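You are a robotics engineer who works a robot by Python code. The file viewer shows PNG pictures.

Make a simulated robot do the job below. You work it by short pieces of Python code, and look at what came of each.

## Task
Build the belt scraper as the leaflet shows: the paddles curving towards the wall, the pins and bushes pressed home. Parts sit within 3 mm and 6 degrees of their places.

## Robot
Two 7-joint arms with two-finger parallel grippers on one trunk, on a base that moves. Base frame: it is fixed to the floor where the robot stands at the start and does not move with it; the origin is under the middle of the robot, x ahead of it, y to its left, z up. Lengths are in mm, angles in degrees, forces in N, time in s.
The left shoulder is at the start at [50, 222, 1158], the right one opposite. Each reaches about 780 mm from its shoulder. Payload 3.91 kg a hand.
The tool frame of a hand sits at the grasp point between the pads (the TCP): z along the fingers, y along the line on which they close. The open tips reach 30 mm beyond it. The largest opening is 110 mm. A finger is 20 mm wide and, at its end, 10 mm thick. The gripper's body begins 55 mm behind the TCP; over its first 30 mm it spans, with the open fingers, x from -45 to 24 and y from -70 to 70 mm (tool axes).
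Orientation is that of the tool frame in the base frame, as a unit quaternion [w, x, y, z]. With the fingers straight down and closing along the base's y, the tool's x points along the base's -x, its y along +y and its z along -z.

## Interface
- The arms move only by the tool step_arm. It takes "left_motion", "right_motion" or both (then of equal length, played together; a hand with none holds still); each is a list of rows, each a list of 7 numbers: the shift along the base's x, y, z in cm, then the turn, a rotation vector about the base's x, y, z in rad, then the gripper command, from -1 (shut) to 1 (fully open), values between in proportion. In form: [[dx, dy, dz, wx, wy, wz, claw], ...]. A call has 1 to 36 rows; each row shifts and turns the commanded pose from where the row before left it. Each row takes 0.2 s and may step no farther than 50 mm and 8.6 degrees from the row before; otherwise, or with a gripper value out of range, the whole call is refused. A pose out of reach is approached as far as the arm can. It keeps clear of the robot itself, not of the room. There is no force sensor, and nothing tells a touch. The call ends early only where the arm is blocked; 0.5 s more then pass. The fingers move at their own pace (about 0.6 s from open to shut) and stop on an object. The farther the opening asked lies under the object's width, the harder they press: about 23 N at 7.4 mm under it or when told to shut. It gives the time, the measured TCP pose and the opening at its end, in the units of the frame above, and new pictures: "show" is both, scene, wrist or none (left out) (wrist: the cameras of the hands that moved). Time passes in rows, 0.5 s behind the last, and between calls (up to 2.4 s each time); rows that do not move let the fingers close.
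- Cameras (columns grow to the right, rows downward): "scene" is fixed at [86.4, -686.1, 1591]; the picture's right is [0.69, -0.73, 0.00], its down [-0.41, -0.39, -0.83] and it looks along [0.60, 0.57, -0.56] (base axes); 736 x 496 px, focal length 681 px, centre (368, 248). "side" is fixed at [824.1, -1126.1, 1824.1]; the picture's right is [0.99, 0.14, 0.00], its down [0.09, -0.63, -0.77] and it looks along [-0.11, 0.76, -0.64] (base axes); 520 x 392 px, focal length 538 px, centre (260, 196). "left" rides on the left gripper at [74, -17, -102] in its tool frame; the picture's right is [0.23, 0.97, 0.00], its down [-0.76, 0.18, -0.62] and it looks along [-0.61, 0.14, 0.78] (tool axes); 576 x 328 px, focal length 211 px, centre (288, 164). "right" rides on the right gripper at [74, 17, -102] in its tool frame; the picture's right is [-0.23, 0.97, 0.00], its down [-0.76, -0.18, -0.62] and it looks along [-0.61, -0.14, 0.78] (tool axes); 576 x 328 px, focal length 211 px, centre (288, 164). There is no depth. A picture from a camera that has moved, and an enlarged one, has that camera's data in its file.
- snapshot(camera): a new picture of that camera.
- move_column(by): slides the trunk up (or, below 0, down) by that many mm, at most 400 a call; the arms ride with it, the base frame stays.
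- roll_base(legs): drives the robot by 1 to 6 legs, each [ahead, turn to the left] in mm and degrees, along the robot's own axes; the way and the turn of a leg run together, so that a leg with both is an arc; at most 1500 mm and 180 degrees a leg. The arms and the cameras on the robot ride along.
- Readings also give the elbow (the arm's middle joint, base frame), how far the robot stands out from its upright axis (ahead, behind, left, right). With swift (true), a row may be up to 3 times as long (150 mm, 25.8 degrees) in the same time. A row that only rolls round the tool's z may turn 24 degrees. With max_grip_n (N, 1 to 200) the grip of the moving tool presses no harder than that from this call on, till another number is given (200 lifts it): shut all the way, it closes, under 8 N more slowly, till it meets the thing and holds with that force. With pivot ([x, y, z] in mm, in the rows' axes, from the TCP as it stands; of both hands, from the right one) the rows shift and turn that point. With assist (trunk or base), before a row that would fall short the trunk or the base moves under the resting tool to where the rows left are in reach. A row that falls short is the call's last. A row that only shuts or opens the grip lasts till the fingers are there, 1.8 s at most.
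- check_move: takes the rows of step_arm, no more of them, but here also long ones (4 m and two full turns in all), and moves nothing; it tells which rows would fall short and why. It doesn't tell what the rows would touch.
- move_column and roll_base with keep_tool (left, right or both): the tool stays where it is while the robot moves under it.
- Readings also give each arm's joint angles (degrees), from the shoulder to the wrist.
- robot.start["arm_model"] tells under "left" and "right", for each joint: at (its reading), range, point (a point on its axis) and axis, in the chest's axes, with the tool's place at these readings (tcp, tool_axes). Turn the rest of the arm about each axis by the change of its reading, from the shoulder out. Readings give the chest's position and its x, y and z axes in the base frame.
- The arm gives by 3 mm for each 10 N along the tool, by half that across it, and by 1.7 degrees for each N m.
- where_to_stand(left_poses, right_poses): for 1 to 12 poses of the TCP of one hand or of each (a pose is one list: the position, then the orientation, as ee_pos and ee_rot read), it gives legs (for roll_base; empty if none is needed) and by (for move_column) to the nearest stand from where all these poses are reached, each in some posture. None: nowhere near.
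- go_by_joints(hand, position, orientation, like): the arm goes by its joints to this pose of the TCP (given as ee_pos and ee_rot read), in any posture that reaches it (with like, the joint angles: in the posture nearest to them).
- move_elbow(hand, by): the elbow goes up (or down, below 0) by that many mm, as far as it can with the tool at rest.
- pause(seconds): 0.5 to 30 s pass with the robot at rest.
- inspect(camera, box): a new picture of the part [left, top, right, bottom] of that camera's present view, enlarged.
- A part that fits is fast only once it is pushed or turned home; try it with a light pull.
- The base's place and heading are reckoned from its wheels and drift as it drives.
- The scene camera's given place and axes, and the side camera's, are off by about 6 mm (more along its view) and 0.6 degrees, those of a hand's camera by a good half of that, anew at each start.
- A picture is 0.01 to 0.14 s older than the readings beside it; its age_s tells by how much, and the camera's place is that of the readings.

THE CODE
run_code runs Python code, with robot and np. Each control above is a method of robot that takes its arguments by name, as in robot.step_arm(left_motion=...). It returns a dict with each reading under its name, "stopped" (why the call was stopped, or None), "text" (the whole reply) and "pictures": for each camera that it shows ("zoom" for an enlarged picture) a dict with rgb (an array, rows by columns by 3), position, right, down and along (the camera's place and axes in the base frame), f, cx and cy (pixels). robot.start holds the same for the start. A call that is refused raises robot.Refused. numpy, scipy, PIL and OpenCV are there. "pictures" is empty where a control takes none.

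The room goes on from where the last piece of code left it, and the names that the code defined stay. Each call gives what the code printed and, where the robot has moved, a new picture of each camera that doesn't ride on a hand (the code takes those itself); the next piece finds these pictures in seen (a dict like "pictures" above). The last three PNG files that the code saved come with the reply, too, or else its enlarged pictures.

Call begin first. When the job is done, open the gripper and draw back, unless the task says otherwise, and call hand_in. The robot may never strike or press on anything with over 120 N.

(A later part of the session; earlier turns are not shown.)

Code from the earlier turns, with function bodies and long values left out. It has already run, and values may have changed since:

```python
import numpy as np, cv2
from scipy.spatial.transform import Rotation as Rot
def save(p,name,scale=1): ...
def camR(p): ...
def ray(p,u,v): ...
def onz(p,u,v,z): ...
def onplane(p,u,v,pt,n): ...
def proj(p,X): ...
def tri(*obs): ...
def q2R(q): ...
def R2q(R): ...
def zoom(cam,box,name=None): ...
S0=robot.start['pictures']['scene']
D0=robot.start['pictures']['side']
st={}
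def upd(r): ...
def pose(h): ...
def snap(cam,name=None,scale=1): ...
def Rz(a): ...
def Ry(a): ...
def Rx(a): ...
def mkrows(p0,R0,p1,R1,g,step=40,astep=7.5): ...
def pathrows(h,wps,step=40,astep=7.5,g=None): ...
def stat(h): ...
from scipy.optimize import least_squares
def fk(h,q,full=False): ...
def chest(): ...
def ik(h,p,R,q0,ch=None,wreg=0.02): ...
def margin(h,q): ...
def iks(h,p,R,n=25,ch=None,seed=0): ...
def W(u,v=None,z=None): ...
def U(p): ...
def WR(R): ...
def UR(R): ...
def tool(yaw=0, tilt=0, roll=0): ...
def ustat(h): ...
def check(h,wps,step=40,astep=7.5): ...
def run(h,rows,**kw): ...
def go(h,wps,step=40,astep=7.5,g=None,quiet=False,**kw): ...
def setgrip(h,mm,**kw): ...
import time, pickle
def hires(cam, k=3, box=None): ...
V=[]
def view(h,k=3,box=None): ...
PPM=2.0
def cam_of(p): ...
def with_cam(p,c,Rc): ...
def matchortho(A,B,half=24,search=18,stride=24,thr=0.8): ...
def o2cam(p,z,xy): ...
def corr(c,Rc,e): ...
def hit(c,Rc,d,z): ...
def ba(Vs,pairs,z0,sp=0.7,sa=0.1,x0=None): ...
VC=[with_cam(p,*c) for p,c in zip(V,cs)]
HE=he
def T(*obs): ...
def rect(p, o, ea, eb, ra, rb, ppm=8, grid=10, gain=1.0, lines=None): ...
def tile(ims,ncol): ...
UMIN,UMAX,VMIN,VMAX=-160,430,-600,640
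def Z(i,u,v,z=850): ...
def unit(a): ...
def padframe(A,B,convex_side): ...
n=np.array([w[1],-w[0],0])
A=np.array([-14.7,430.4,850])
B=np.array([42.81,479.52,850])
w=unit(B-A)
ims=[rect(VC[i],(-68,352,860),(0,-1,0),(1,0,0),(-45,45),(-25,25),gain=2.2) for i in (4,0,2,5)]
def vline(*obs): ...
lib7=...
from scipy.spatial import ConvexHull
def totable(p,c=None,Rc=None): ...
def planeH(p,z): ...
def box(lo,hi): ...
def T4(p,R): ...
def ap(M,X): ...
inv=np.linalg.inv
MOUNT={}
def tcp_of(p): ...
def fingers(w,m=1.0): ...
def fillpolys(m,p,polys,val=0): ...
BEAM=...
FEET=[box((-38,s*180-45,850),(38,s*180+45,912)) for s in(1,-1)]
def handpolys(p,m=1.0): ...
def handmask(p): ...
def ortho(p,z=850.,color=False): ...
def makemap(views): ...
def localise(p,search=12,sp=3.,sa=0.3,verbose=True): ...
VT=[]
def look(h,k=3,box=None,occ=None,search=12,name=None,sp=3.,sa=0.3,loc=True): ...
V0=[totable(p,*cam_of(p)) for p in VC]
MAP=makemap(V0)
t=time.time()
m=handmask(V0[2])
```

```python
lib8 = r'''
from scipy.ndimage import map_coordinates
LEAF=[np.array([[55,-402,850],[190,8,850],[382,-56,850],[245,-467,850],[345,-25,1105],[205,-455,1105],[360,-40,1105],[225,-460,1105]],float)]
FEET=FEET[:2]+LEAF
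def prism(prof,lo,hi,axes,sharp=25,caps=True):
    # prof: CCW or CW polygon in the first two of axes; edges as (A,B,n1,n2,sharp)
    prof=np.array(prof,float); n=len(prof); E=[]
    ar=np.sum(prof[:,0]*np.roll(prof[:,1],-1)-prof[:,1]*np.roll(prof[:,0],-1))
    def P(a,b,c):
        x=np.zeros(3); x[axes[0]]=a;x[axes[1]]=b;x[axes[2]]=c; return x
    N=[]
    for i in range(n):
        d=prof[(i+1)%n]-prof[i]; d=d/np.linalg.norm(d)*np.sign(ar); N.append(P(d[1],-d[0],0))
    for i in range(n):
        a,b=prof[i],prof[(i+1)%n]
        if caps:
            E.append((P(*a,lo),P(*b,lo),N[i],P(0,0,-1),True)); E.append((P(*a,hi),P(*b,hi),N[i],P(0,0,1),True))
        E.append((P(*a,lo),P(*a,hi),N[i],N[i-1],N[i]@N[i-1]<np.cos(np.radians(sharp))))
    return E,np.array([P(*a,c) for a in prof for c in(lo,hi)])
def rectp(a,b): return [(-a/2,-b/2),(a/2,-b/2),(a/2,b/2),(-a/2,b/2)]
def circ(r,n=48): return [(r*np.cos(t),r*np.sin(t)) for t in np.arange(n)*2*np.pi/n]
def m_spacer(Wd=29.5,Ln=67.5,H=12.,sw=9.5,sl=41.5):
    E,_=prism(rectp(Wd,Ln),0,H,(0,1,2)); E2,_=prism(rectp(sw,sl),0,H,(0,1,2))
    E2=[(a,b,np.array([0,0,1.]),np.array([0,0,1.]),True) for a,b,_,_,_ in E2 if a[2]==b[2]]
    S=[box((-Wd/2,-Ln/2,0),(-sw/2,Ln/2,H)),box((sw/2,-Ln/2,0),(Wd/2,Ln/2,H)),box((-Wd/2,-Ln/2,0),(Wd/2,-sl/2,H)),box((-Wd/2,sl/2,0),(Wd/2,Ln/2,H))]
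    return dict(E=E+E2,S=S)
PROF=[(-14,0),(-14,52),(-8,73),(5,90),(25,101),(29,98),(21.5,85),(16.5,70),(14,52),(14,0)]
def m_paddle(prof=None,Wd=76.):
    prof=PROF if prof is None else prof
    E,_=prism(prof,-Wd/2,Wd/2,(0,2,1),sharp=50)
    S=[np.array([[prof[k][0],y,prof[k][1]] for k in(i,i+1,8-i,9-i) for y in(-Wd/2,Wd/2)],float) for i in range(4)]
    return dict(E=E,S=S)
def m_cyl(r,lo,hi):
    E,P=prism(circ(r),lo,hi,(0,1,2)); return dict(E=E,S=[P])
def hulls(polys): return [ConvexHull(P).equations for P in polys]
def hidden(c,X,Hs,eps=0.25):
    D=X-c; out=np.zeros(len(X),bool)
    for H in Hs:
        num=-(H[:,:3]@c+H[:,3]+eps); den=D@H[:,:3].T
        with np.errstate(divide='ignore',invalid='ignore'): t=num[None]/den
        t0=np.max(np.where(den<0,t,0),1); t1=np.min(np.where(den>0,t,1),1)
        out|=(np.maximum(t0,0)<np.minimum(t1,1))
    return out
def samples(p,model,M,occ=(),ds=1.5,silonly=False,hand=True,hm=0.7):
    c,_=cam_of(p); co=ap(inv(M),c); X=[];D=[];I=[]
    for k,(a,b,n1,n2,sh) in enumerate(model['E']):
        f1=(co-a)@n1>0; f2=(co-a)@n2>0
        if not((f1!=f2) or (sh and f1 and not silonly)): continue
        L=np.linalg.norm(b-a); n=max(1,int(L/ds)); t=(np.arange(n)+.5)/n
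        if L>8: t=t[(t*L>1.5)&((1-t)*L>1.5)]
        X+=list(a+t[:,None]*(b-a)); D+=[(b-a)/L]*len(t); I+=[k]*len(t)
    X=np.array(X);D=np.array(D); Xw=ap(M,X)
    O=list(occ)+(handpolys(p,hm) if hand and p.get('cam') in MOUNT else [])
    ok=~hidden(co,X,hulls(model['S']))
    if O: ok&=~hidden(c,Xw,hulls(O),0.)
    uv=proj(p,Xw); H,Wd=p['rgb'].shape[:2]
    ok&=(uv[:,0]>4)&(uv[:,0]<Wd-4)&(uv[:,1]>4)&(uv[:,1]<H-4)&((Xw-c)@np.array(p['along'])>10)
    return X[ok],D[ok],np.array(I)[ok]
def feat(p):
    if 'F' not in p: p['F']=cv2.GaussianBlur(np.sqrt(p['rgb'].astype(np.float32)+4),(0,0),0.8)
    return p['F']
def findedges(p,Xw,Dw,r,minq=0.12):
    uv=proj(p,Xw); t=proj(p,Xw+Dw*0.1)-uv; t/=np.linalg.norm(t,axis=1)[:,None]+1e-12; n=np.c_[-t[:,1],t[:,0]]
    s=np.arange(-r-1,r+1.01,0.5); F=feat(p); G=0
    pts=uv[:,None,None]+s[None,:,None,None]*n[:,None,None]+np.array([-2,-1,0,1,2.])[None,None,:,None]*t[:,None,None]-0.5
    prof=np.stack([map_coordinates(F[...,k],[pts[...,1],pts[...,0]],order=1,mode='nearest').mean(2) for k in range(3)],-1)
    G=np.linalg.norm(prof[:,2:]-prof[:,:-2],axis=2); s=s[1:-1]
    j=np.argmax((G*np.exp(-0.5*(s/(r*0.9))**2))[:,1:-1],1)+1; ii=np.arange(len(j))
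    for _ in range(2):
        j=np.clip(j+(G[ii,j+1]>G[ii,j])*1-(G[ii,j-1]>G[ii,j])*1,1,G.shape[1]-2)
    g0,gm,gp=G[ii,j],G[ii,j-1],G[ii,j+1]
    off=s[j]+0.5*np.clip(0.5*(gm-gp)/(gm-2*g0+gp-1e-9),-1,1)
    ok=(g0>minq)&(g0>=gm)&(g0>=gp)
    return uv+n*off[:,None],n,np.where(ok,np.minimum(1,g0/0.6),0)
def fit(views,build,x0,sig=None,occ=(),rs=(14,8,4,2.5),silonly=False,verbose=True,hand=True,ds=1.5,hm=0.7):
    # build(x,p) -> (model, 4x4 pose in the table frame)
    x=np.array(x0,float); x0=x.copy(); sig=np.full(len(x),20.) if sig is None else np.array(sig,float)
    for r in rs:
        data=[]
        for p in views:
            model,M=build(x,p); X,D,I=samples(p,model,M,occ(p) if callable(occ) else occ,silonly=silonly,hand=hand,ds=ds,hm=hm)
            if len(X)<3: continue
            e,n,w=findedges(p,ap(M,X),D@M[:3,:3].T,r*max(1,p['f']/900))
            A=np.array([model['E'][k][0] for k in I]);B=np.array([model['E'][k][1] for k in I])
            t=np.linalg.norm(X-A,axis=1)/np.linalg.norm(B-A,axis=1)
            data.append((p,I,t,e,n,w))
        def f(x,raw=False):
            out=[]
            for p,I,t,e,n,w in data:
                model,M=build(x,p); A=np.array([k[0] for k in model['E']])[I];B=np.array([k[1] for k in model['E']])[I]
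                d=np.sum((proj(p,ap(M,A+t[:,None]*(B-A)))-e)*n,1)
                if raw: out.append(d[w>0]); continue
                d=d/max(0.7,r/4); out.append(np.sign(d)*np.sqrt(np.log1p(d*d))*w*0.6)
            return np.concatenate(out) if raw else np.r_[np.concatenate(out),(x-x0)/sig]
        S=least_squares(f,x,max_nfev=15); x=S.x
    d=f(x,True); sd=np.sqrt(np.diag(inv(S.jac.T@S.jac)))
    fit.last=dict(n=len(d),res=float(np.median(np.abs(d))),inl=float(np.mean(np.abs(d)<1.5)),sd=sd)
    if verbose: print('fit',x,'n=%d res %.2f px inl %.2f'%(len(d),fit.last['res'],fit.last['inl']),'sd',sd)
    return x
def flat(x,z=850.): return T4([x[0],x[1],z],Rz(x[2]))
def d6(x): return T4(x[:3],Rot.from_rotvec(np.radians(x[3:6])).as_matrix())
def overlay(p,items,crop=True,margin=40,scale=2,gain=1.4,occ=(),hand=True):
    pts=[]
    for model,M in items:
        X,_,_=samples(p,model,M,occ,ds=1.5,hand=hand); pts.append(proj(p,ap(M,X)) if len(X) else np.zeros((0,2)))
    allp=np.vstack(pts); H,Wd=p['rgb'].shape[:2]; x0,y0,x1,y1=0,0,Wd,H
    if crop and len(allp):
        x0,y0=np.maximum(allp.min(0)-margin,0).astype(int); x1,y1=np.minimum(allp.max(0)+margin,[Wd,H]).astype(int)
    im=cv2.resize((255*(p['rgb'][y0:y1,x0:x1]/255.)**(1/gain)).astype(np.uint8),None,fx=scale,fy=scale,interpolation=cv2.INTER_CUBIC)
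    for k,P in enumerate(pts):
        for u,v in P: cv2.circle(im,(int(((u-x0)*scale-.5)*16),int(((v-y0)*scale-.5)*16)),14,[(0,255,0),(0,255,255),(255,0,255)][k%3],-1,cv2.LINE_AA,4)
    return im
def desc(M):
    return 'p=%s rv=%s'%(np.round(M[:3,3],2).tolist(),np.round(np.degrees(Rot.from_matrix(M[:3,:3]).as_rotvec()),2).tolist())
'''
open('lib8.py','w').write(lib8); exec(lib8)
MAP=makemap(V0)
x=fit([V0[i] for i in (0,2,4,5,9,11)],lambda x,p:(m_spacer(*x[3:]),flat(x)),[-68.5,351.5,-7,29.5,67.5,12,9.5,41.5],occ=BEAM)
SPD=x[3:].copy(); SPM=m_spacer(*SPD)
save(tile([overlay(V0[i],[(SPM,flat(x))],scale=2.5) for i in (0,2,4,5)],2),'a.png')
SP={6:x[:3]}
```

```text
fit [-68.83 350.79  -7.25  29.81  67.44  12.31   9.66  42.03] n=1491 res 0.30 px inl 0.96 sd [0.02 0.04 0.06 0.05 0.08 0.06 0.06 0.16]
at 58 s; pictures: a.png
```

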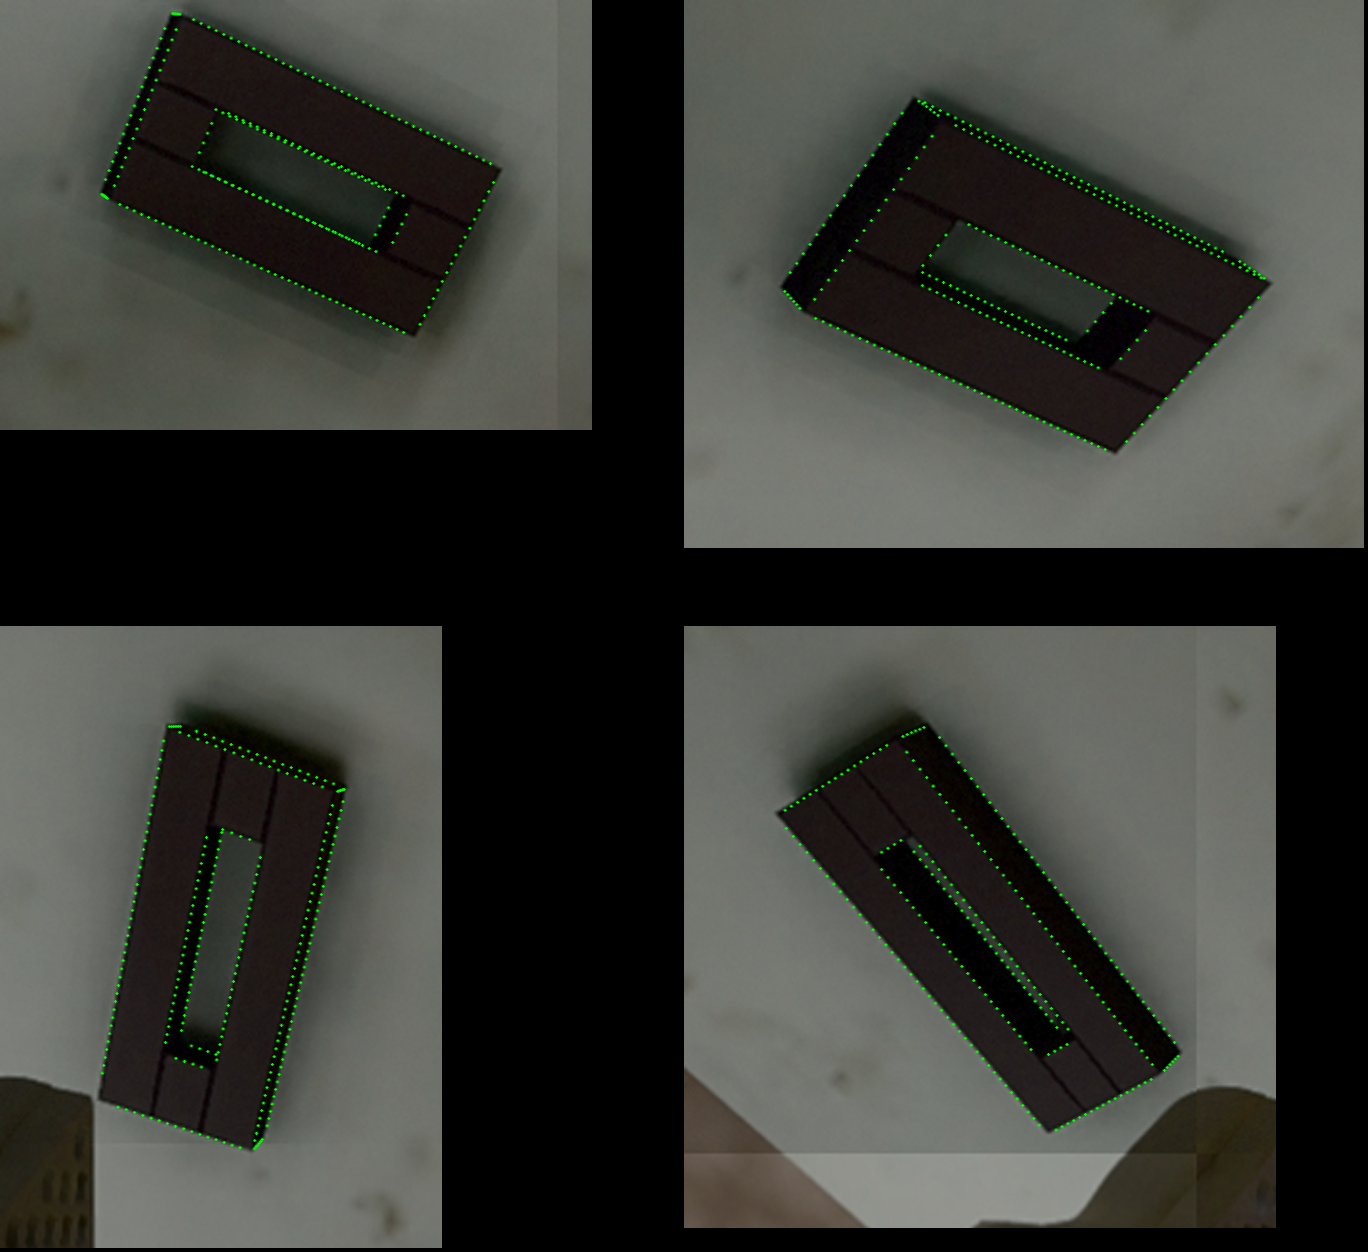

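```python
TABV=[-200,-120,-40,40,120,200]
def m_beam(tw=39.6,tt=7.8,th=36.,bw=40.,bl=500.,bh=40.,pitch=80.,tabs=range(6),zb=0.):
    E,P=prism(rectp(bw,bl),-bh,0,(0,1,2)); E=[]; S=[P]
    for i in tabs:
        o=np.array([0,(i-2.5)*pitch,0]); e,P=prism(rectp(tt,tw),zb,th,(0,1,2))
        E+=[(a+o,b+o,n1,n2,s) for a,b,n1,n2,s in e if a[2]!=b[2]]; S.append(P+o)
        S.append(box((-3.2,-19.2,th),(3.2,19.2,40))+o)
        for s in(1,-1):
            c=circ(4.8,16)
            E+=[(np.array([s*tt/2,c[k][0],28+c[k][1]])+o,np.array([s*tt/2,c[k-1][0],28+c[k-1][1]])+o,np.array([s,0,0.]),np.array([s,0,0.]),True) for k in range(16)]
    return dict(E=E,S=S)
x=fit(V0,lambda x,p:(m_beam(x[4],x[5],pitch=x[6]),flat(x,x[3])),[0,0,0,950.3,39.6,7.8,80],rs=(6,4,2.5),ds=2.5)
XB=x.copy()
np.set_printoptions(precision=2,suppress=True)
def spinit(i,a,b):
    A=onz(V0[i],*a,862);B=onz(V0[i],*b,862); d=B-A; return [(A[0]+B[0])/2,(A[1]+B[1])/2,np.degrees(np.arctan2(d[1],d[0]))-90]
OCC=BEAM+LEAF
SP[1]=fit([V0[i] for i in (1,12,16,17,18)],lambda x,p:(SPM,flat(x)),spinit(12,(618,200),(712,320)),occ=OCC)
SP[2]=fit([V0[i] for i in (1,12,17)],lambda x,p:(SPM,flat(x)),spinit(12,(490,285),(487,393)),occ=OCC)
SP[3]=fit([V0[i] for i in (16,)],lambda x,p:(SPM,flat(x)),spinit(16,(222,315),(372,320)),occ=OCC)
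SP[5]=fit([V0[i] for i in (6,8,11,12)],lambda x,p:(SPM,flat(x)),spinit(6,(1237,155),(1385,5)),occ=OCC)
save(tile([overlay(V0[i],[(SPM,flat(SP[k]))],scale=2.) for i,k in ((12,1),(12,2),(16,3),(6,5))],4),'a.png')
def padinit(A,B,side):
    # A,B base corners of one broad face; side=+1 if that is the concave face and the curl is to the right of A->B
    A=np.array(A);B=np.array(B); w=unit(B-A); n=np.array([w[1],-w[0]])*side[1]; c=(A+B)/2-side[0]*14*n
    return [c[0],c[1],np.degrees(np.arctan2(n[1],n[0]))]
PD={'Y1':padinit((271.23,237.98),(277.45,313.59),(-1,1)),'Y2':padinit((238.7,369.3),(199.2,433.9),(-1,1)),'R3':padinit((313.12,90.52),(310.75,166.05),(1,-1)),
'R0':padinit((-14.7,430.4),(42.81,479.52),(1,1)),'R2':padinit((143.04,256.44),(164.63,328.43),(1,-1)),'R1':padinit((101.6,186.86),(172.42,209.5),(-1,1))}
PM=m_paddle()
def padocc(skip=None): return [ap(flat(x),S) for k,x in PD.items() if k!=skip for S in PM['S']]
for k in PD:
    print(k,np.array(PD[k])); PD[k]=fit([V0[i] for i in range(12) if i!=1],lambda x,p:(PM,flat(x)),PD[k],occ=OCC+padocc(k),rs=(8,4,2.5),ds=3)
save(overlay(V0[9],[(PM,flat(x)) for x in PD.values()],scale=1.3),'b.png')
save(overlay(V0[2],[(m_beam(XB[4],XB[5]),flat(XB,XB[3]))],scale=1.6),'c.png')
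```

```text
fit [  0.13  -0.06  -0.03 950.07  39.61   7.52  80.11] n=1769 res 0.29 px inl 0.94 sd [0.01 0.02 0.01 0.06 0.04 0.03 0.01]
fit [  -6.33 -407.83  -74.35] n=1130 res 0.24 px inl 0.98 sd [0.04 0.03 0.09]
fit [  11.28 -516.54 -126.43] n=791 res 0.22 px inl 0.97 sd [0.06 0.05 0.11]
fit [ 185.39 -522.19   28.77] n=275 res 0.13 px inl 0.99 sd [0.06 0.08 0.15]
fit [ 180.06   53.92 -111.36] n=984 res 0.37 px inl 0.99 sd [0.04 0.03 0.09]
Y1 [288.29 274.64  -4.7 ]
fit [287.91 274.61  -4.43] n=645 res 0.35 px inl 0.87 sd [0.06 0.03 0.1 ]
Y2 [230.89 408.9   31.44]
fit [230.53 409.32  31.91] n=676 res 0.35 px inl 0.93 sd [0.06 0.04 0.1 ]
R3 [ 325.93  128.72 -178.2 ]
fit [ 325.37  128.58 -177.28] n=508 res 0.62 px inl 0.94 sd [0.04 0.05 0.08]
R0 [  4.96 465.61 -49.5 ]
fit [  5.35 464.56 -49.51] n=1159 res 0.62 px inl 0.93 sd [0.04 0.03 0.06]
R2 [167.24 288.41 163.31]
fit [166.75 288.08 163.06] n=1740 res 0.50 px inl 0.93 sd [0.03 0.03 0.05]
R1 [141.27 184.84 -72.27]
fit [140.96 185.24 -72.8 ] n=1070 res 0.48 px inl 0.97 sd [0.03 0.03 0.06]
at 58 s; pictures: b.png, c.png
```

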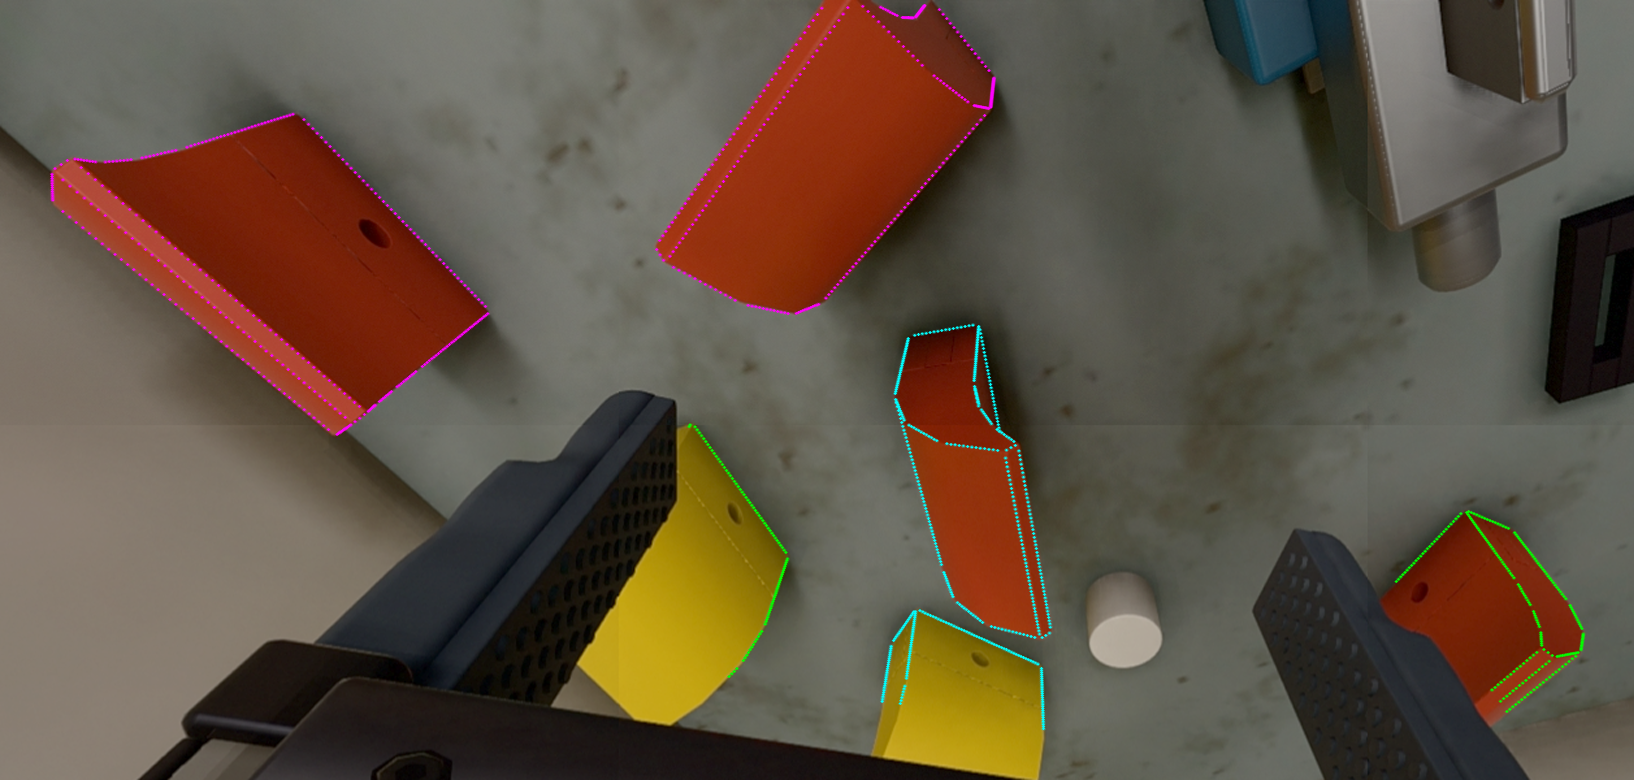

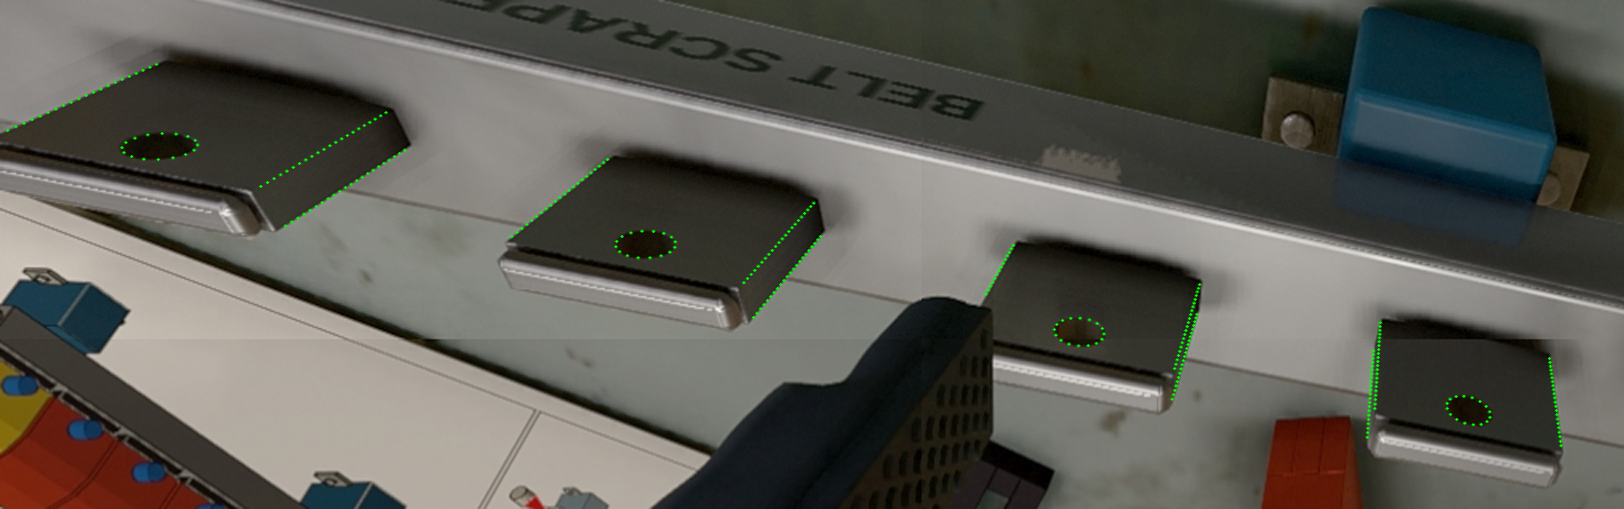

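```python
go('right',[((-20,-130,1110),tool(0,0))])
print(check('right',[((-20,-130,1110),tool(90,0)),((-20,-100,1130),tool(90,65))])['text'])
go('right',[((-20,-130,1110),tool(90,0)),((-20,-100,1130),tool(90,65))])
go('left',[((-20,200,1080),tool(0,0))])
p=look('right',loc=False,name='a.png')
Lp=T4(U(pose('left')[0]),UR(pose('left')[1]))
im=rect(p,Lp[:3,3]-17*Lp[:3,1],Lp[:3,0],-Lp[:3,2],(-90,140),(-40,240),ppm=3.5,grid=20,gain=1.5); save(im,'b.png'); HV=[(p,Lp)]
```

```text
right uvz=[ -20.21 -129.2  1109.2 ] z=[0.002, -0.002, -1.0] x=[-1.0, -0.005, -0.002] w=109.9 j=[106.1, 43.7, -79.7, 115.2, 110.0, -104.0, 74.2] elb=[-113.05 -391.86 1221.5 ] chest=[-377.47   23.78 1156.9 ] err 1.1 0.3
every row is in reach
right uvz=[ -18.21  -99.85 1130.2 ] z=[-0.001, 0.905, -0.426] x=[-0.002, -0.426, -0.905] w=109.9 j=[72.7, 69.1, -59.1, 120.9, 136.6, -56.5, -47.7] elb=[-211.06 -474.25 1132.5 ] chest=[-378.08   23.79 1159.8 ] err 1.8 0.3
left uvz=[ -18.38  196.98 1079.3 ] z=[0.001, 0.006, -1.0] x=[-1.0, -0.007, -0.001] w=109.7 j=[109.1, 49.9, -89.2, 119.0, 108.3, -97.7, 71.2] elb=[-130.49  460.03 1226.7 ] chest=[-378.26   23.93 1157.3 ] err 3.5 0.5
at 67 s; pictures: scene, side, a.png, b.png
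```

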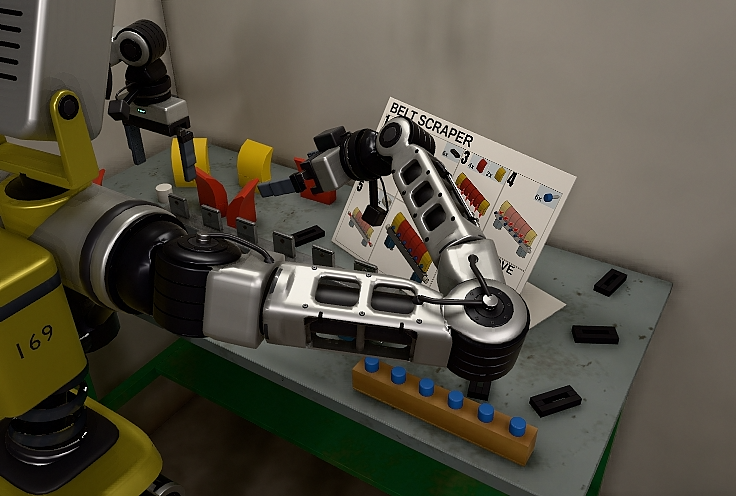

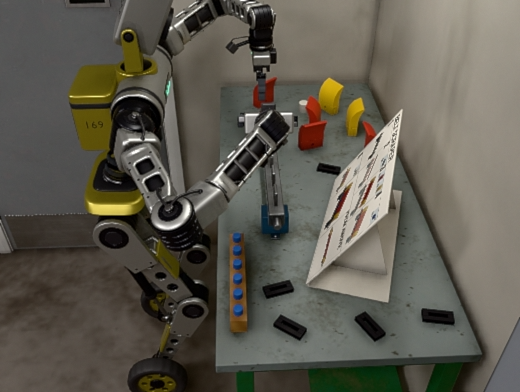

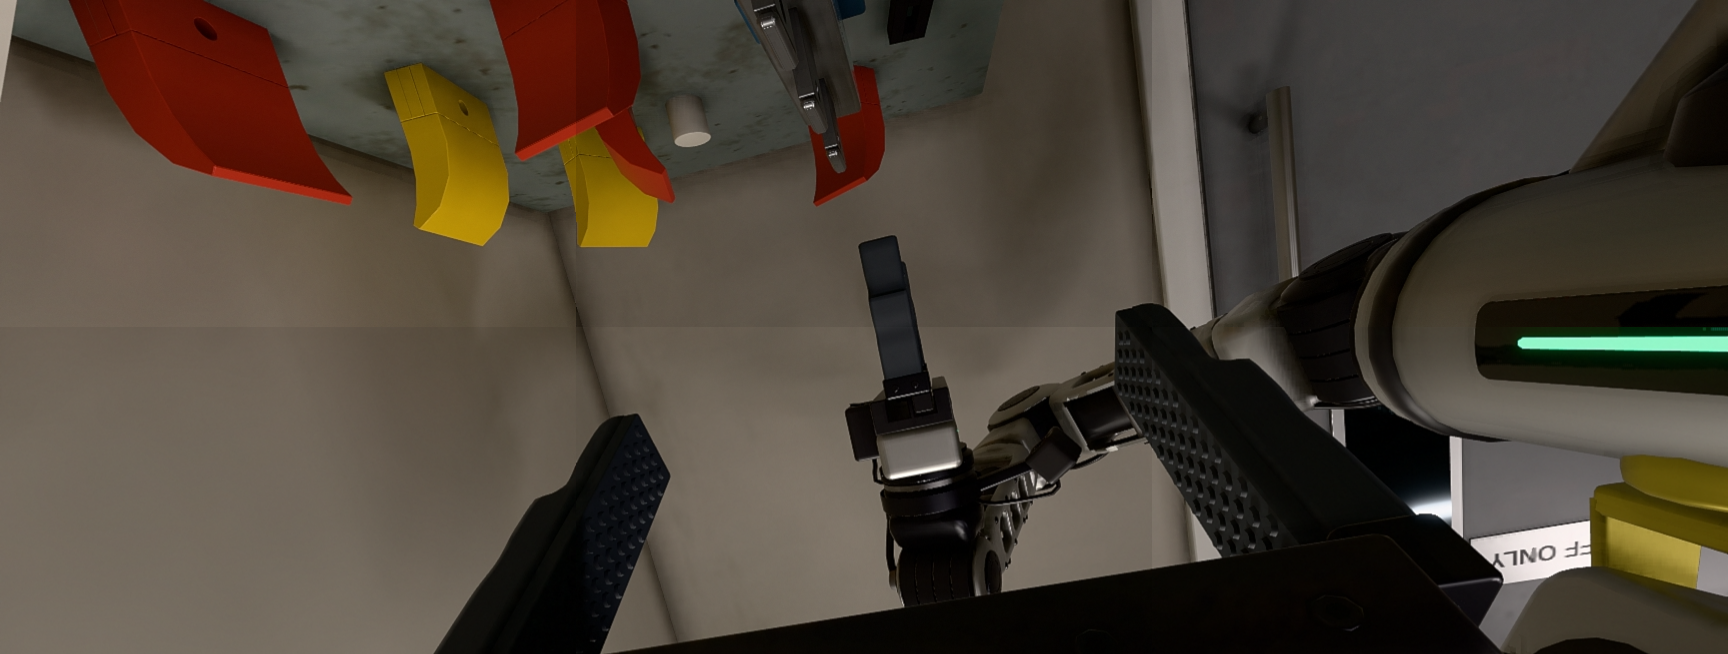

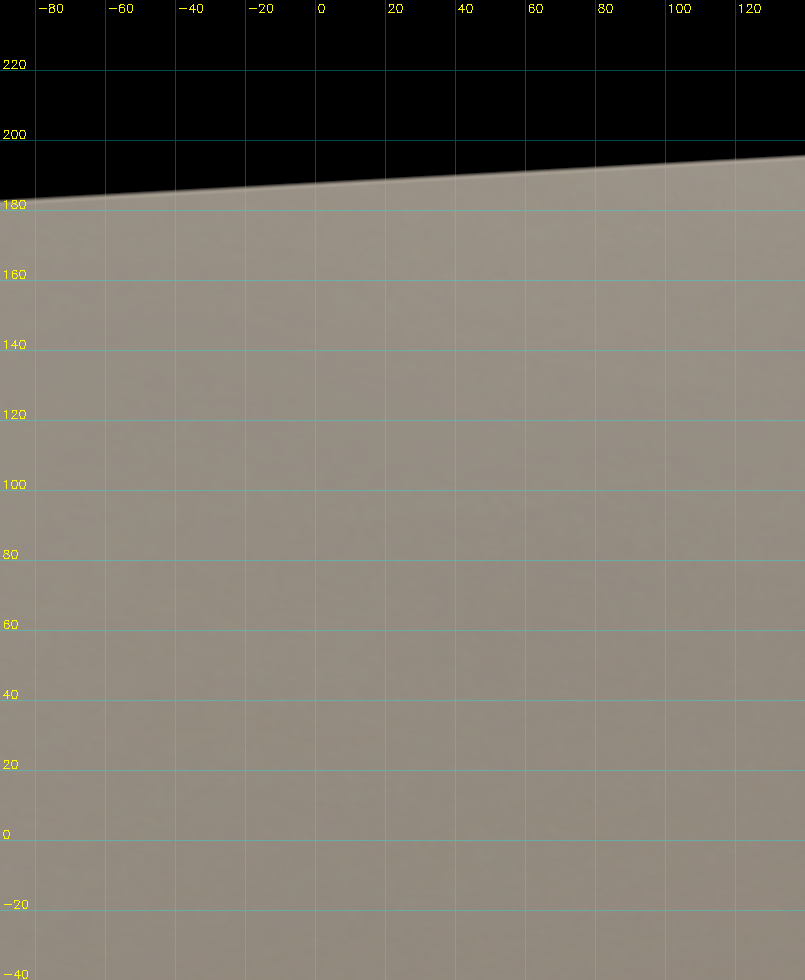

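```python
import inspect as _i
_rect=rect
def rect(p,*a,**k):
    c,Rc=cam_of(p); return _rect(with_cam(p,W(c),WR(Rc)),*a,**k)
p=look('right',k=6,box=[240,60,400,215],loc=False); Lp=T4(U(pose('left')[0]),UR(pose('left')[1]))
im1=rect(p,Lp[:3,3]-17*Lp[:3,1],Lp[:3,0],-Lp[:3,2],(-70,130),(-40,220),ppm=3.5,grid=20,gain=1.7)
go('left',[((-20,200,1080),tool(-90,0))]); setgrip('left',50)
p2=look('right',k=6,box=[220,60,400,215],loc=False); Lp2=T4(U(pose('left')[0]),UR(pose('left')[1]))
im2=rect(p2,Lp2[:3,3]-10*Lp2[:3,0],Lp2[:3,1],-Lp2[:3,2],(-100,100),(-40,220),ppm=3.5,grid=20,gain=1.7)
save(tile([im1,im2],2),'b.png')
```

```text
left uvz=[ -22.68  201.58 1081.4 ] z=[-0.003, -0.003, -1.0] x=[0.006, 1.0, -0.003] w=109.7 j=[102.7, 51.0, -81.2, 119.9, 106.7, -101.8, -18.6] elb=[-129.68  462.63 1205.2 ] chest=[-378.1    23.18 1158.2 ] err 3.4 0.4
left width 50.3
at 72 s; pictures: scene, side, b.png
```

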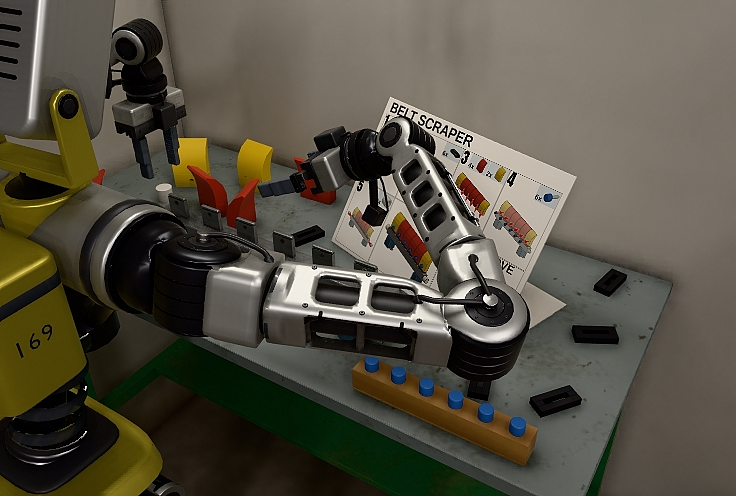

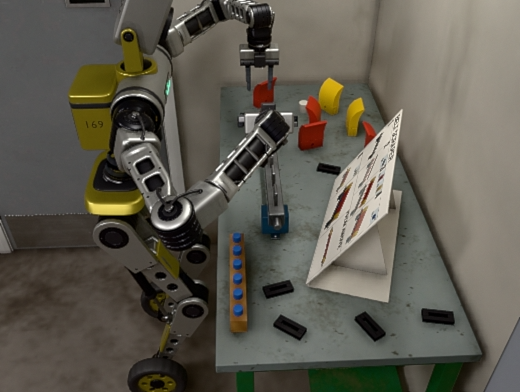

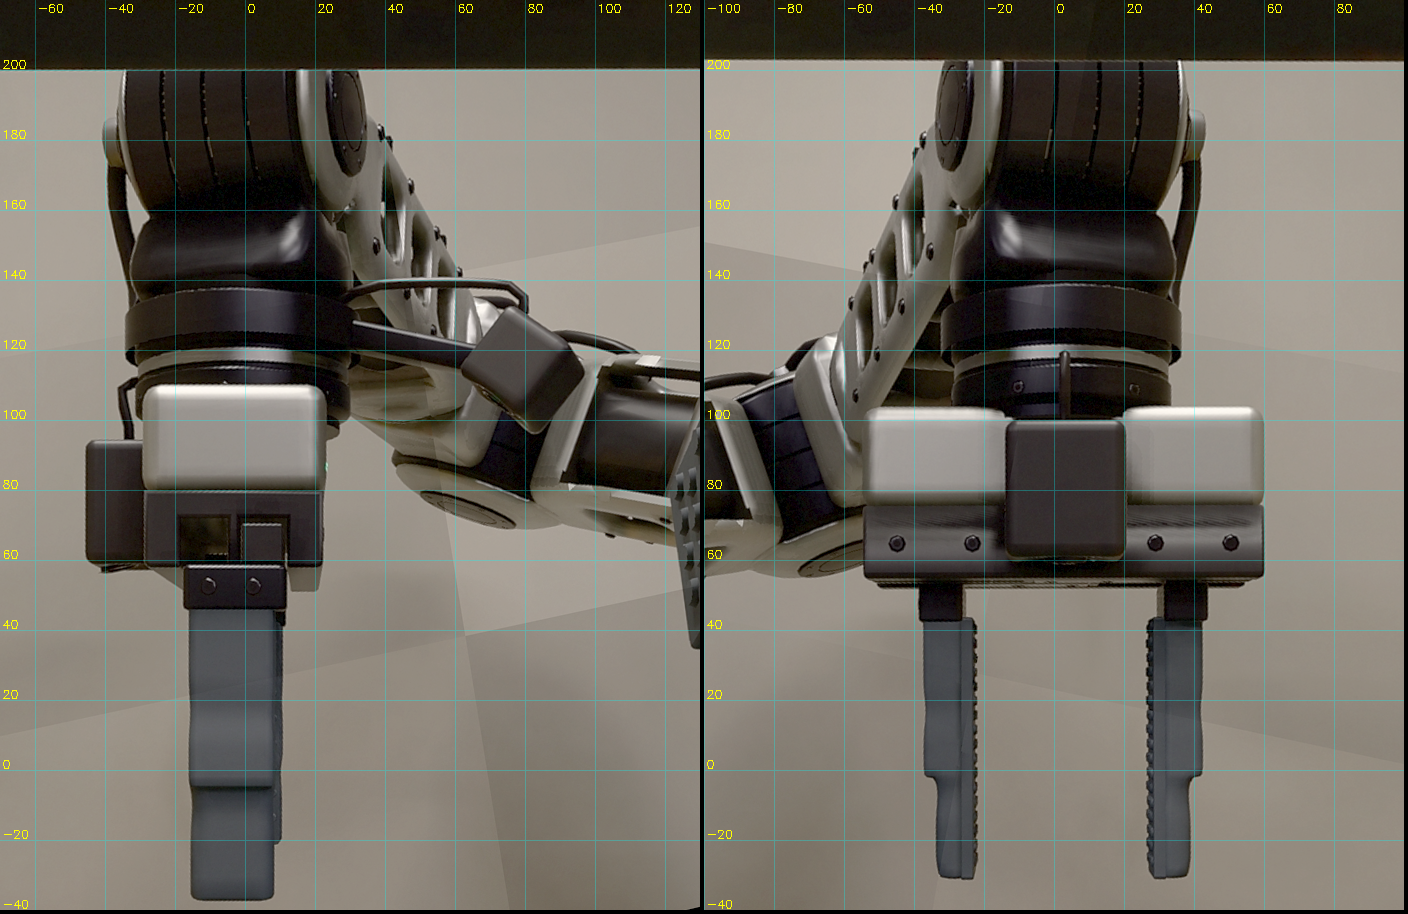

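```python
lib9 = r'''
def surf(lo,hi,d=5.):
    g=[np.linspace(a,b,max(2,int(np.ceil(abs(b-a)/d))+1)) for a,b in zip(lo,hi)]
    X=np.stack(np.meshgrid(*g,indexing='ij'),-1).reshape(-1,3)
    on=np.any(np.isclose(X,lo)|np.isclose(X,hi),1); return X[on]
def handpts(h,w,fing=True):
    s=-1 if h=='left' else 1; P=[]
    for t in(1,-1):
        if fing: P+=[surf((-10,t*w/2,0),(10,t*(w/2+11),30),3),surf((-10,t*w/2,-43),(10,t*(w/2+15),0),4)]
        P.append(surf((-13,t*(w/2+3),-70),(13,t*(w/2+18),-43)))
    P+=[surf((-24,-57,-104),(24,57,-55),7),surf((-45,-17,-96),(-23,17,-57),7),surf((61,17*s-19,-140),(99,17*s+19,-95),7),surf((30,17*s-10,-140),(62,17*s+10,-115),8)]
    P.append(np.array([[r*np.cos(t),r*np.sin(t),z] for t in np.arange(20)*np.pi/10 for z,r in((-104,34),(-120,35),(-135,35),(-150,38),(-170,43),(-190,44),(-210,40),(-225,25))]))
    return np.vstack(P)
OBS={}
def setobs(k,polys): OBS[k]=hulls(polys)
def clear(X,skip=(),r=0.):
    out={}
    for k,Hs in OBS.items():
        if k in skip: continue
        out[k]=min(float(np.min(np.max(X@H[:,:3].T+H[:,3],1)-r)) for H in Hs)
    return out
def interp(p0,R0,wps,ds=8,da=4):
    out=[]
    for p1,R1 in wps:
        p1=p0 if p1 is None else np.array(p1,float); R1=R0 if R1 is None else R1
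        w=Rot.from_matrix(R1@R0.T).as_rotvec(); n=int(max(1,np.linalg.norm(p1-p0)/ds,np.degrees(np.linalg.norm(w))/da))
        out+=[T4(p0+(p1-p0)*t,Rot.from_rotvec(w*t).as_matrix()@R0) for t in np.arange(1,n+1)/n]; p0,R0=p1,R1
    return out
def upose(h):
    p,R=pose(h); return U(p),UR(R)
def armpts(h,q,ch=None):
    c,C=chest() if ch is None else ch; P=U(fk(h,q,True)[2]@C.T+c)
    X=[P[1]+(P[3]-P[1])*t for t in np.linspace(0.2,1,8)]+[P[3]+(P[5]-P[3])*t for t in np.linspace(0,1,10)]
    r=np.r_[np.full(7,55.),62,62,np.linspace(50,42,9)]
    return np.array(X),r
def pathclear(h,wps,w=None,skip=(),load=None,start=None,arm=True,lim=25):
    w=st[h+'_grip_width'] if w is None else w; X=handpts(h,w)
    if load is not None: X=np.vstack([X,load])
    p0,R0=upose(h) if start is None else start; best={}; q=np.array(st[h+'_joint angles'],float)
    Ms=interp(np.array(p0,float),R0,wps)
    for i,M in enumerate(Ms):
        for k,d in clear(ap(M,X),skip).items(): best[k]=min(best.get(k,1e9),d)
        if arm and (i%4==0 or i==len(Ms)-1):
            q,e=ik(h,W(M[:3,3]),WR(M[:3,:3]),q); A,r=armpts(h,q)
            for k,d in clear(A,skip,r).items(): best['arm-'+k]=min(best.get('arm-'+k,1e9),d)
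    return {k:round(d,1) for k,d in sorted(best.items(),key=lambda x:x[1]) if d<lim}
'''
open('lib9.py','w').write(lib9); exec(lib9)
setobs('table',[box((-148,-598,815),(410,598,850))]); setobs('beam',BEAM+FEET[:2]); setobs('leaf',LEAF)
setobs('wallL',[box((-2000,605,0),(2000,900,2500))]); setobs('wallB',[box((412,-2000,0),(900,2000,2500))])
for k,x in PD.items(): setobs(k,[ap(flat(x),S) for S in PM['S']])
for k,x in SP.items(): setobs('sp%d'%k,[ap(flat(x),box((-15,-34,0),(15,34,12.3)))])
setobs('block',[box((-122,-532,850),(-80,-242,912))])
setobs('bush1',[box((-94,52,850),(-62,84,881))]); setobs('bush2',[box((128,394,850),(160,426,881))])
q=localise(VT[0]); print(tcp_of(q)[:3,3],VT[0]['tu'][:3,3])
go('right',[((-40,-250,1130),tool(60,0))])
a=-90+SP[6][2]
wps=[((SP[6][0],SP[6][1],1060),tool(a)),((SP[6][0],SP[6][1],930),tool(a))]
print(pathclear('left',wps+[((SP[6][0],SP[6][1],882),None)]),check('left',wps)['text'])
go('left',wps)
p=look('left',name='a.png'); print(desc(tcp_of(p)),desc(p['tu']),desc(T4(*wps[-1])))
```

```text
localise: too few 0
[ -17.09 -102.16 1129.25] [ -18.28  -99.73 1130.1 ]
right uvz=[ -40.71 -250.52 1130.3 ] z=[0.005, 0.002, -1.0] x=[-0.502, -0.865, -0.005] w=109.9 j=[101.1, 65.2, -68.9, 118.7, 110.3, -114.1, -1.5] elb=[-194.59 -462.77 1195.5 ] chest=[-378.04   22.97 1161.  ] err 0.9 0.4
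{'table': 2.0, 'arm-wallL': 2.6, 'sp6': 10.2} every row is in reach
left uvz=[-68.24 350.53 928.4 ] z=[0.003, 0.002, -1.0] x=[0.126, 0.992, 0.003] w=50.3 j=[79.7, 85.7, -88.9, 130.4, 83.2, -83.6, -51.6] elb=[-282.27  539.99 1154.9 ] chest=[-378.13   22.99 1161.  ] err 1.7 0.2
loc n=287 res 0.07 shift [-0.39  0.43 -1.48  0.01 -0.05  0.01] sd [0.13 0.19 0.17]
p=[-68.17, 350.35, 928.71] rv=[134.91, 119.11, 0.33] p=[-68.24, 350.02, 928.5] rv=[-134.71, -119.25, -0.38] p=[-68.83, 350.79, 930.0] rv=[135.07, 118.98, 0.0]
at 77 s; pictures: scene, side, a.png
```

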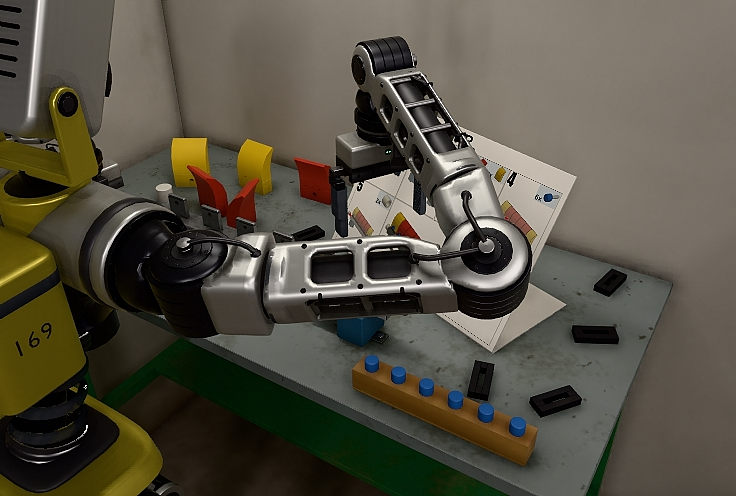

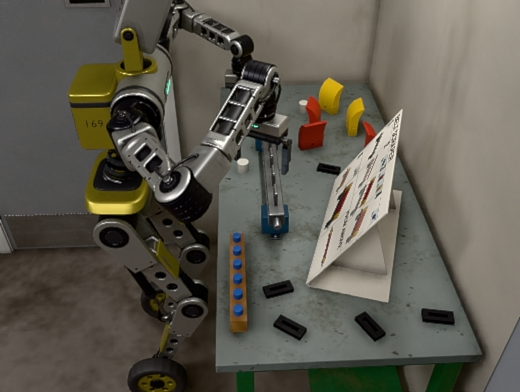

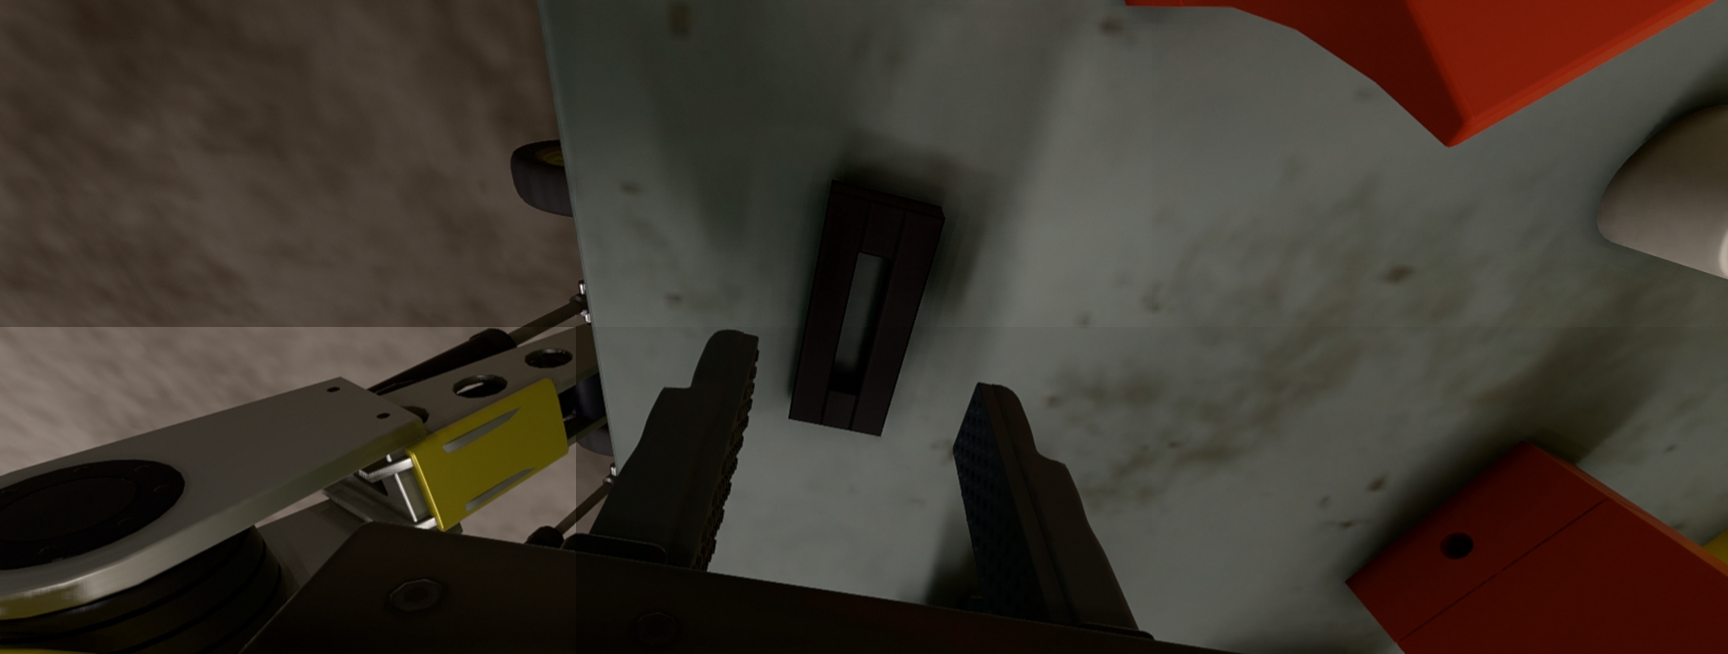

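```python
r=upd(robot.move_elbow(hand='left',by=110)); print(ustat('left'),r['stopped'],st['stands out'])
def vline(*obs):
    A=np.zeros((2,2));b=np.zeros(2)
    for p,u,v in obs:
        o,d=ray(p,u,v); d=unit(d[:2]); M=np.eye(2)-np.outer(d,d); A+=M;b+=M@o[:2]
    return np.linalg.solve(A,b)
print(vline((VT[0],600,385),(V0[3],1600,536)),vline((VT[0],670,615),(V0[3],1720,622)))
print(onz(V0[3],1490,458,0),onz(V0[3],1490,458,850), onz(VT[0],552,212,850))
print(onz(V0[10],1144,385,0),onz(V0[10],1375,383,0),onz(V0[10],1160,340,0),onz(V0[10],1375,378,0))
save(tile([V0[3]['rgb'][300:,1300:],V0[10]['rgb'][250:,1000:]],2),'a.png',1.3)
```

```text
left uvz=[-68.35 348.92 930.2 ] z=[0.005, 0.004, -1.0] x=[0.126, 0.992, 0.004] w=50.3 j=[124.2, 83.6, -136.6, 130.3, 84.2, -78.0, -50.9] elb=[-277.27  543.2  1178.5 ] chest=[-377.98   23.77 1166.4 ] None [405.0, 293.0, 582.0, 553.0]
[426.43 634.01] [424.21 633.19]
[1424.66 1159.81    0.  ] [363.84 600.08 850.  ] [401.84 597.12 850.  ]
[-694.23  743.68    0.  ] [-1173.44   628.76     0.  ] [-670.44  637.17    0.  ] [-1163.99   617.98     0.  ]
at 79 s; pictures: scene, side, a.png
```

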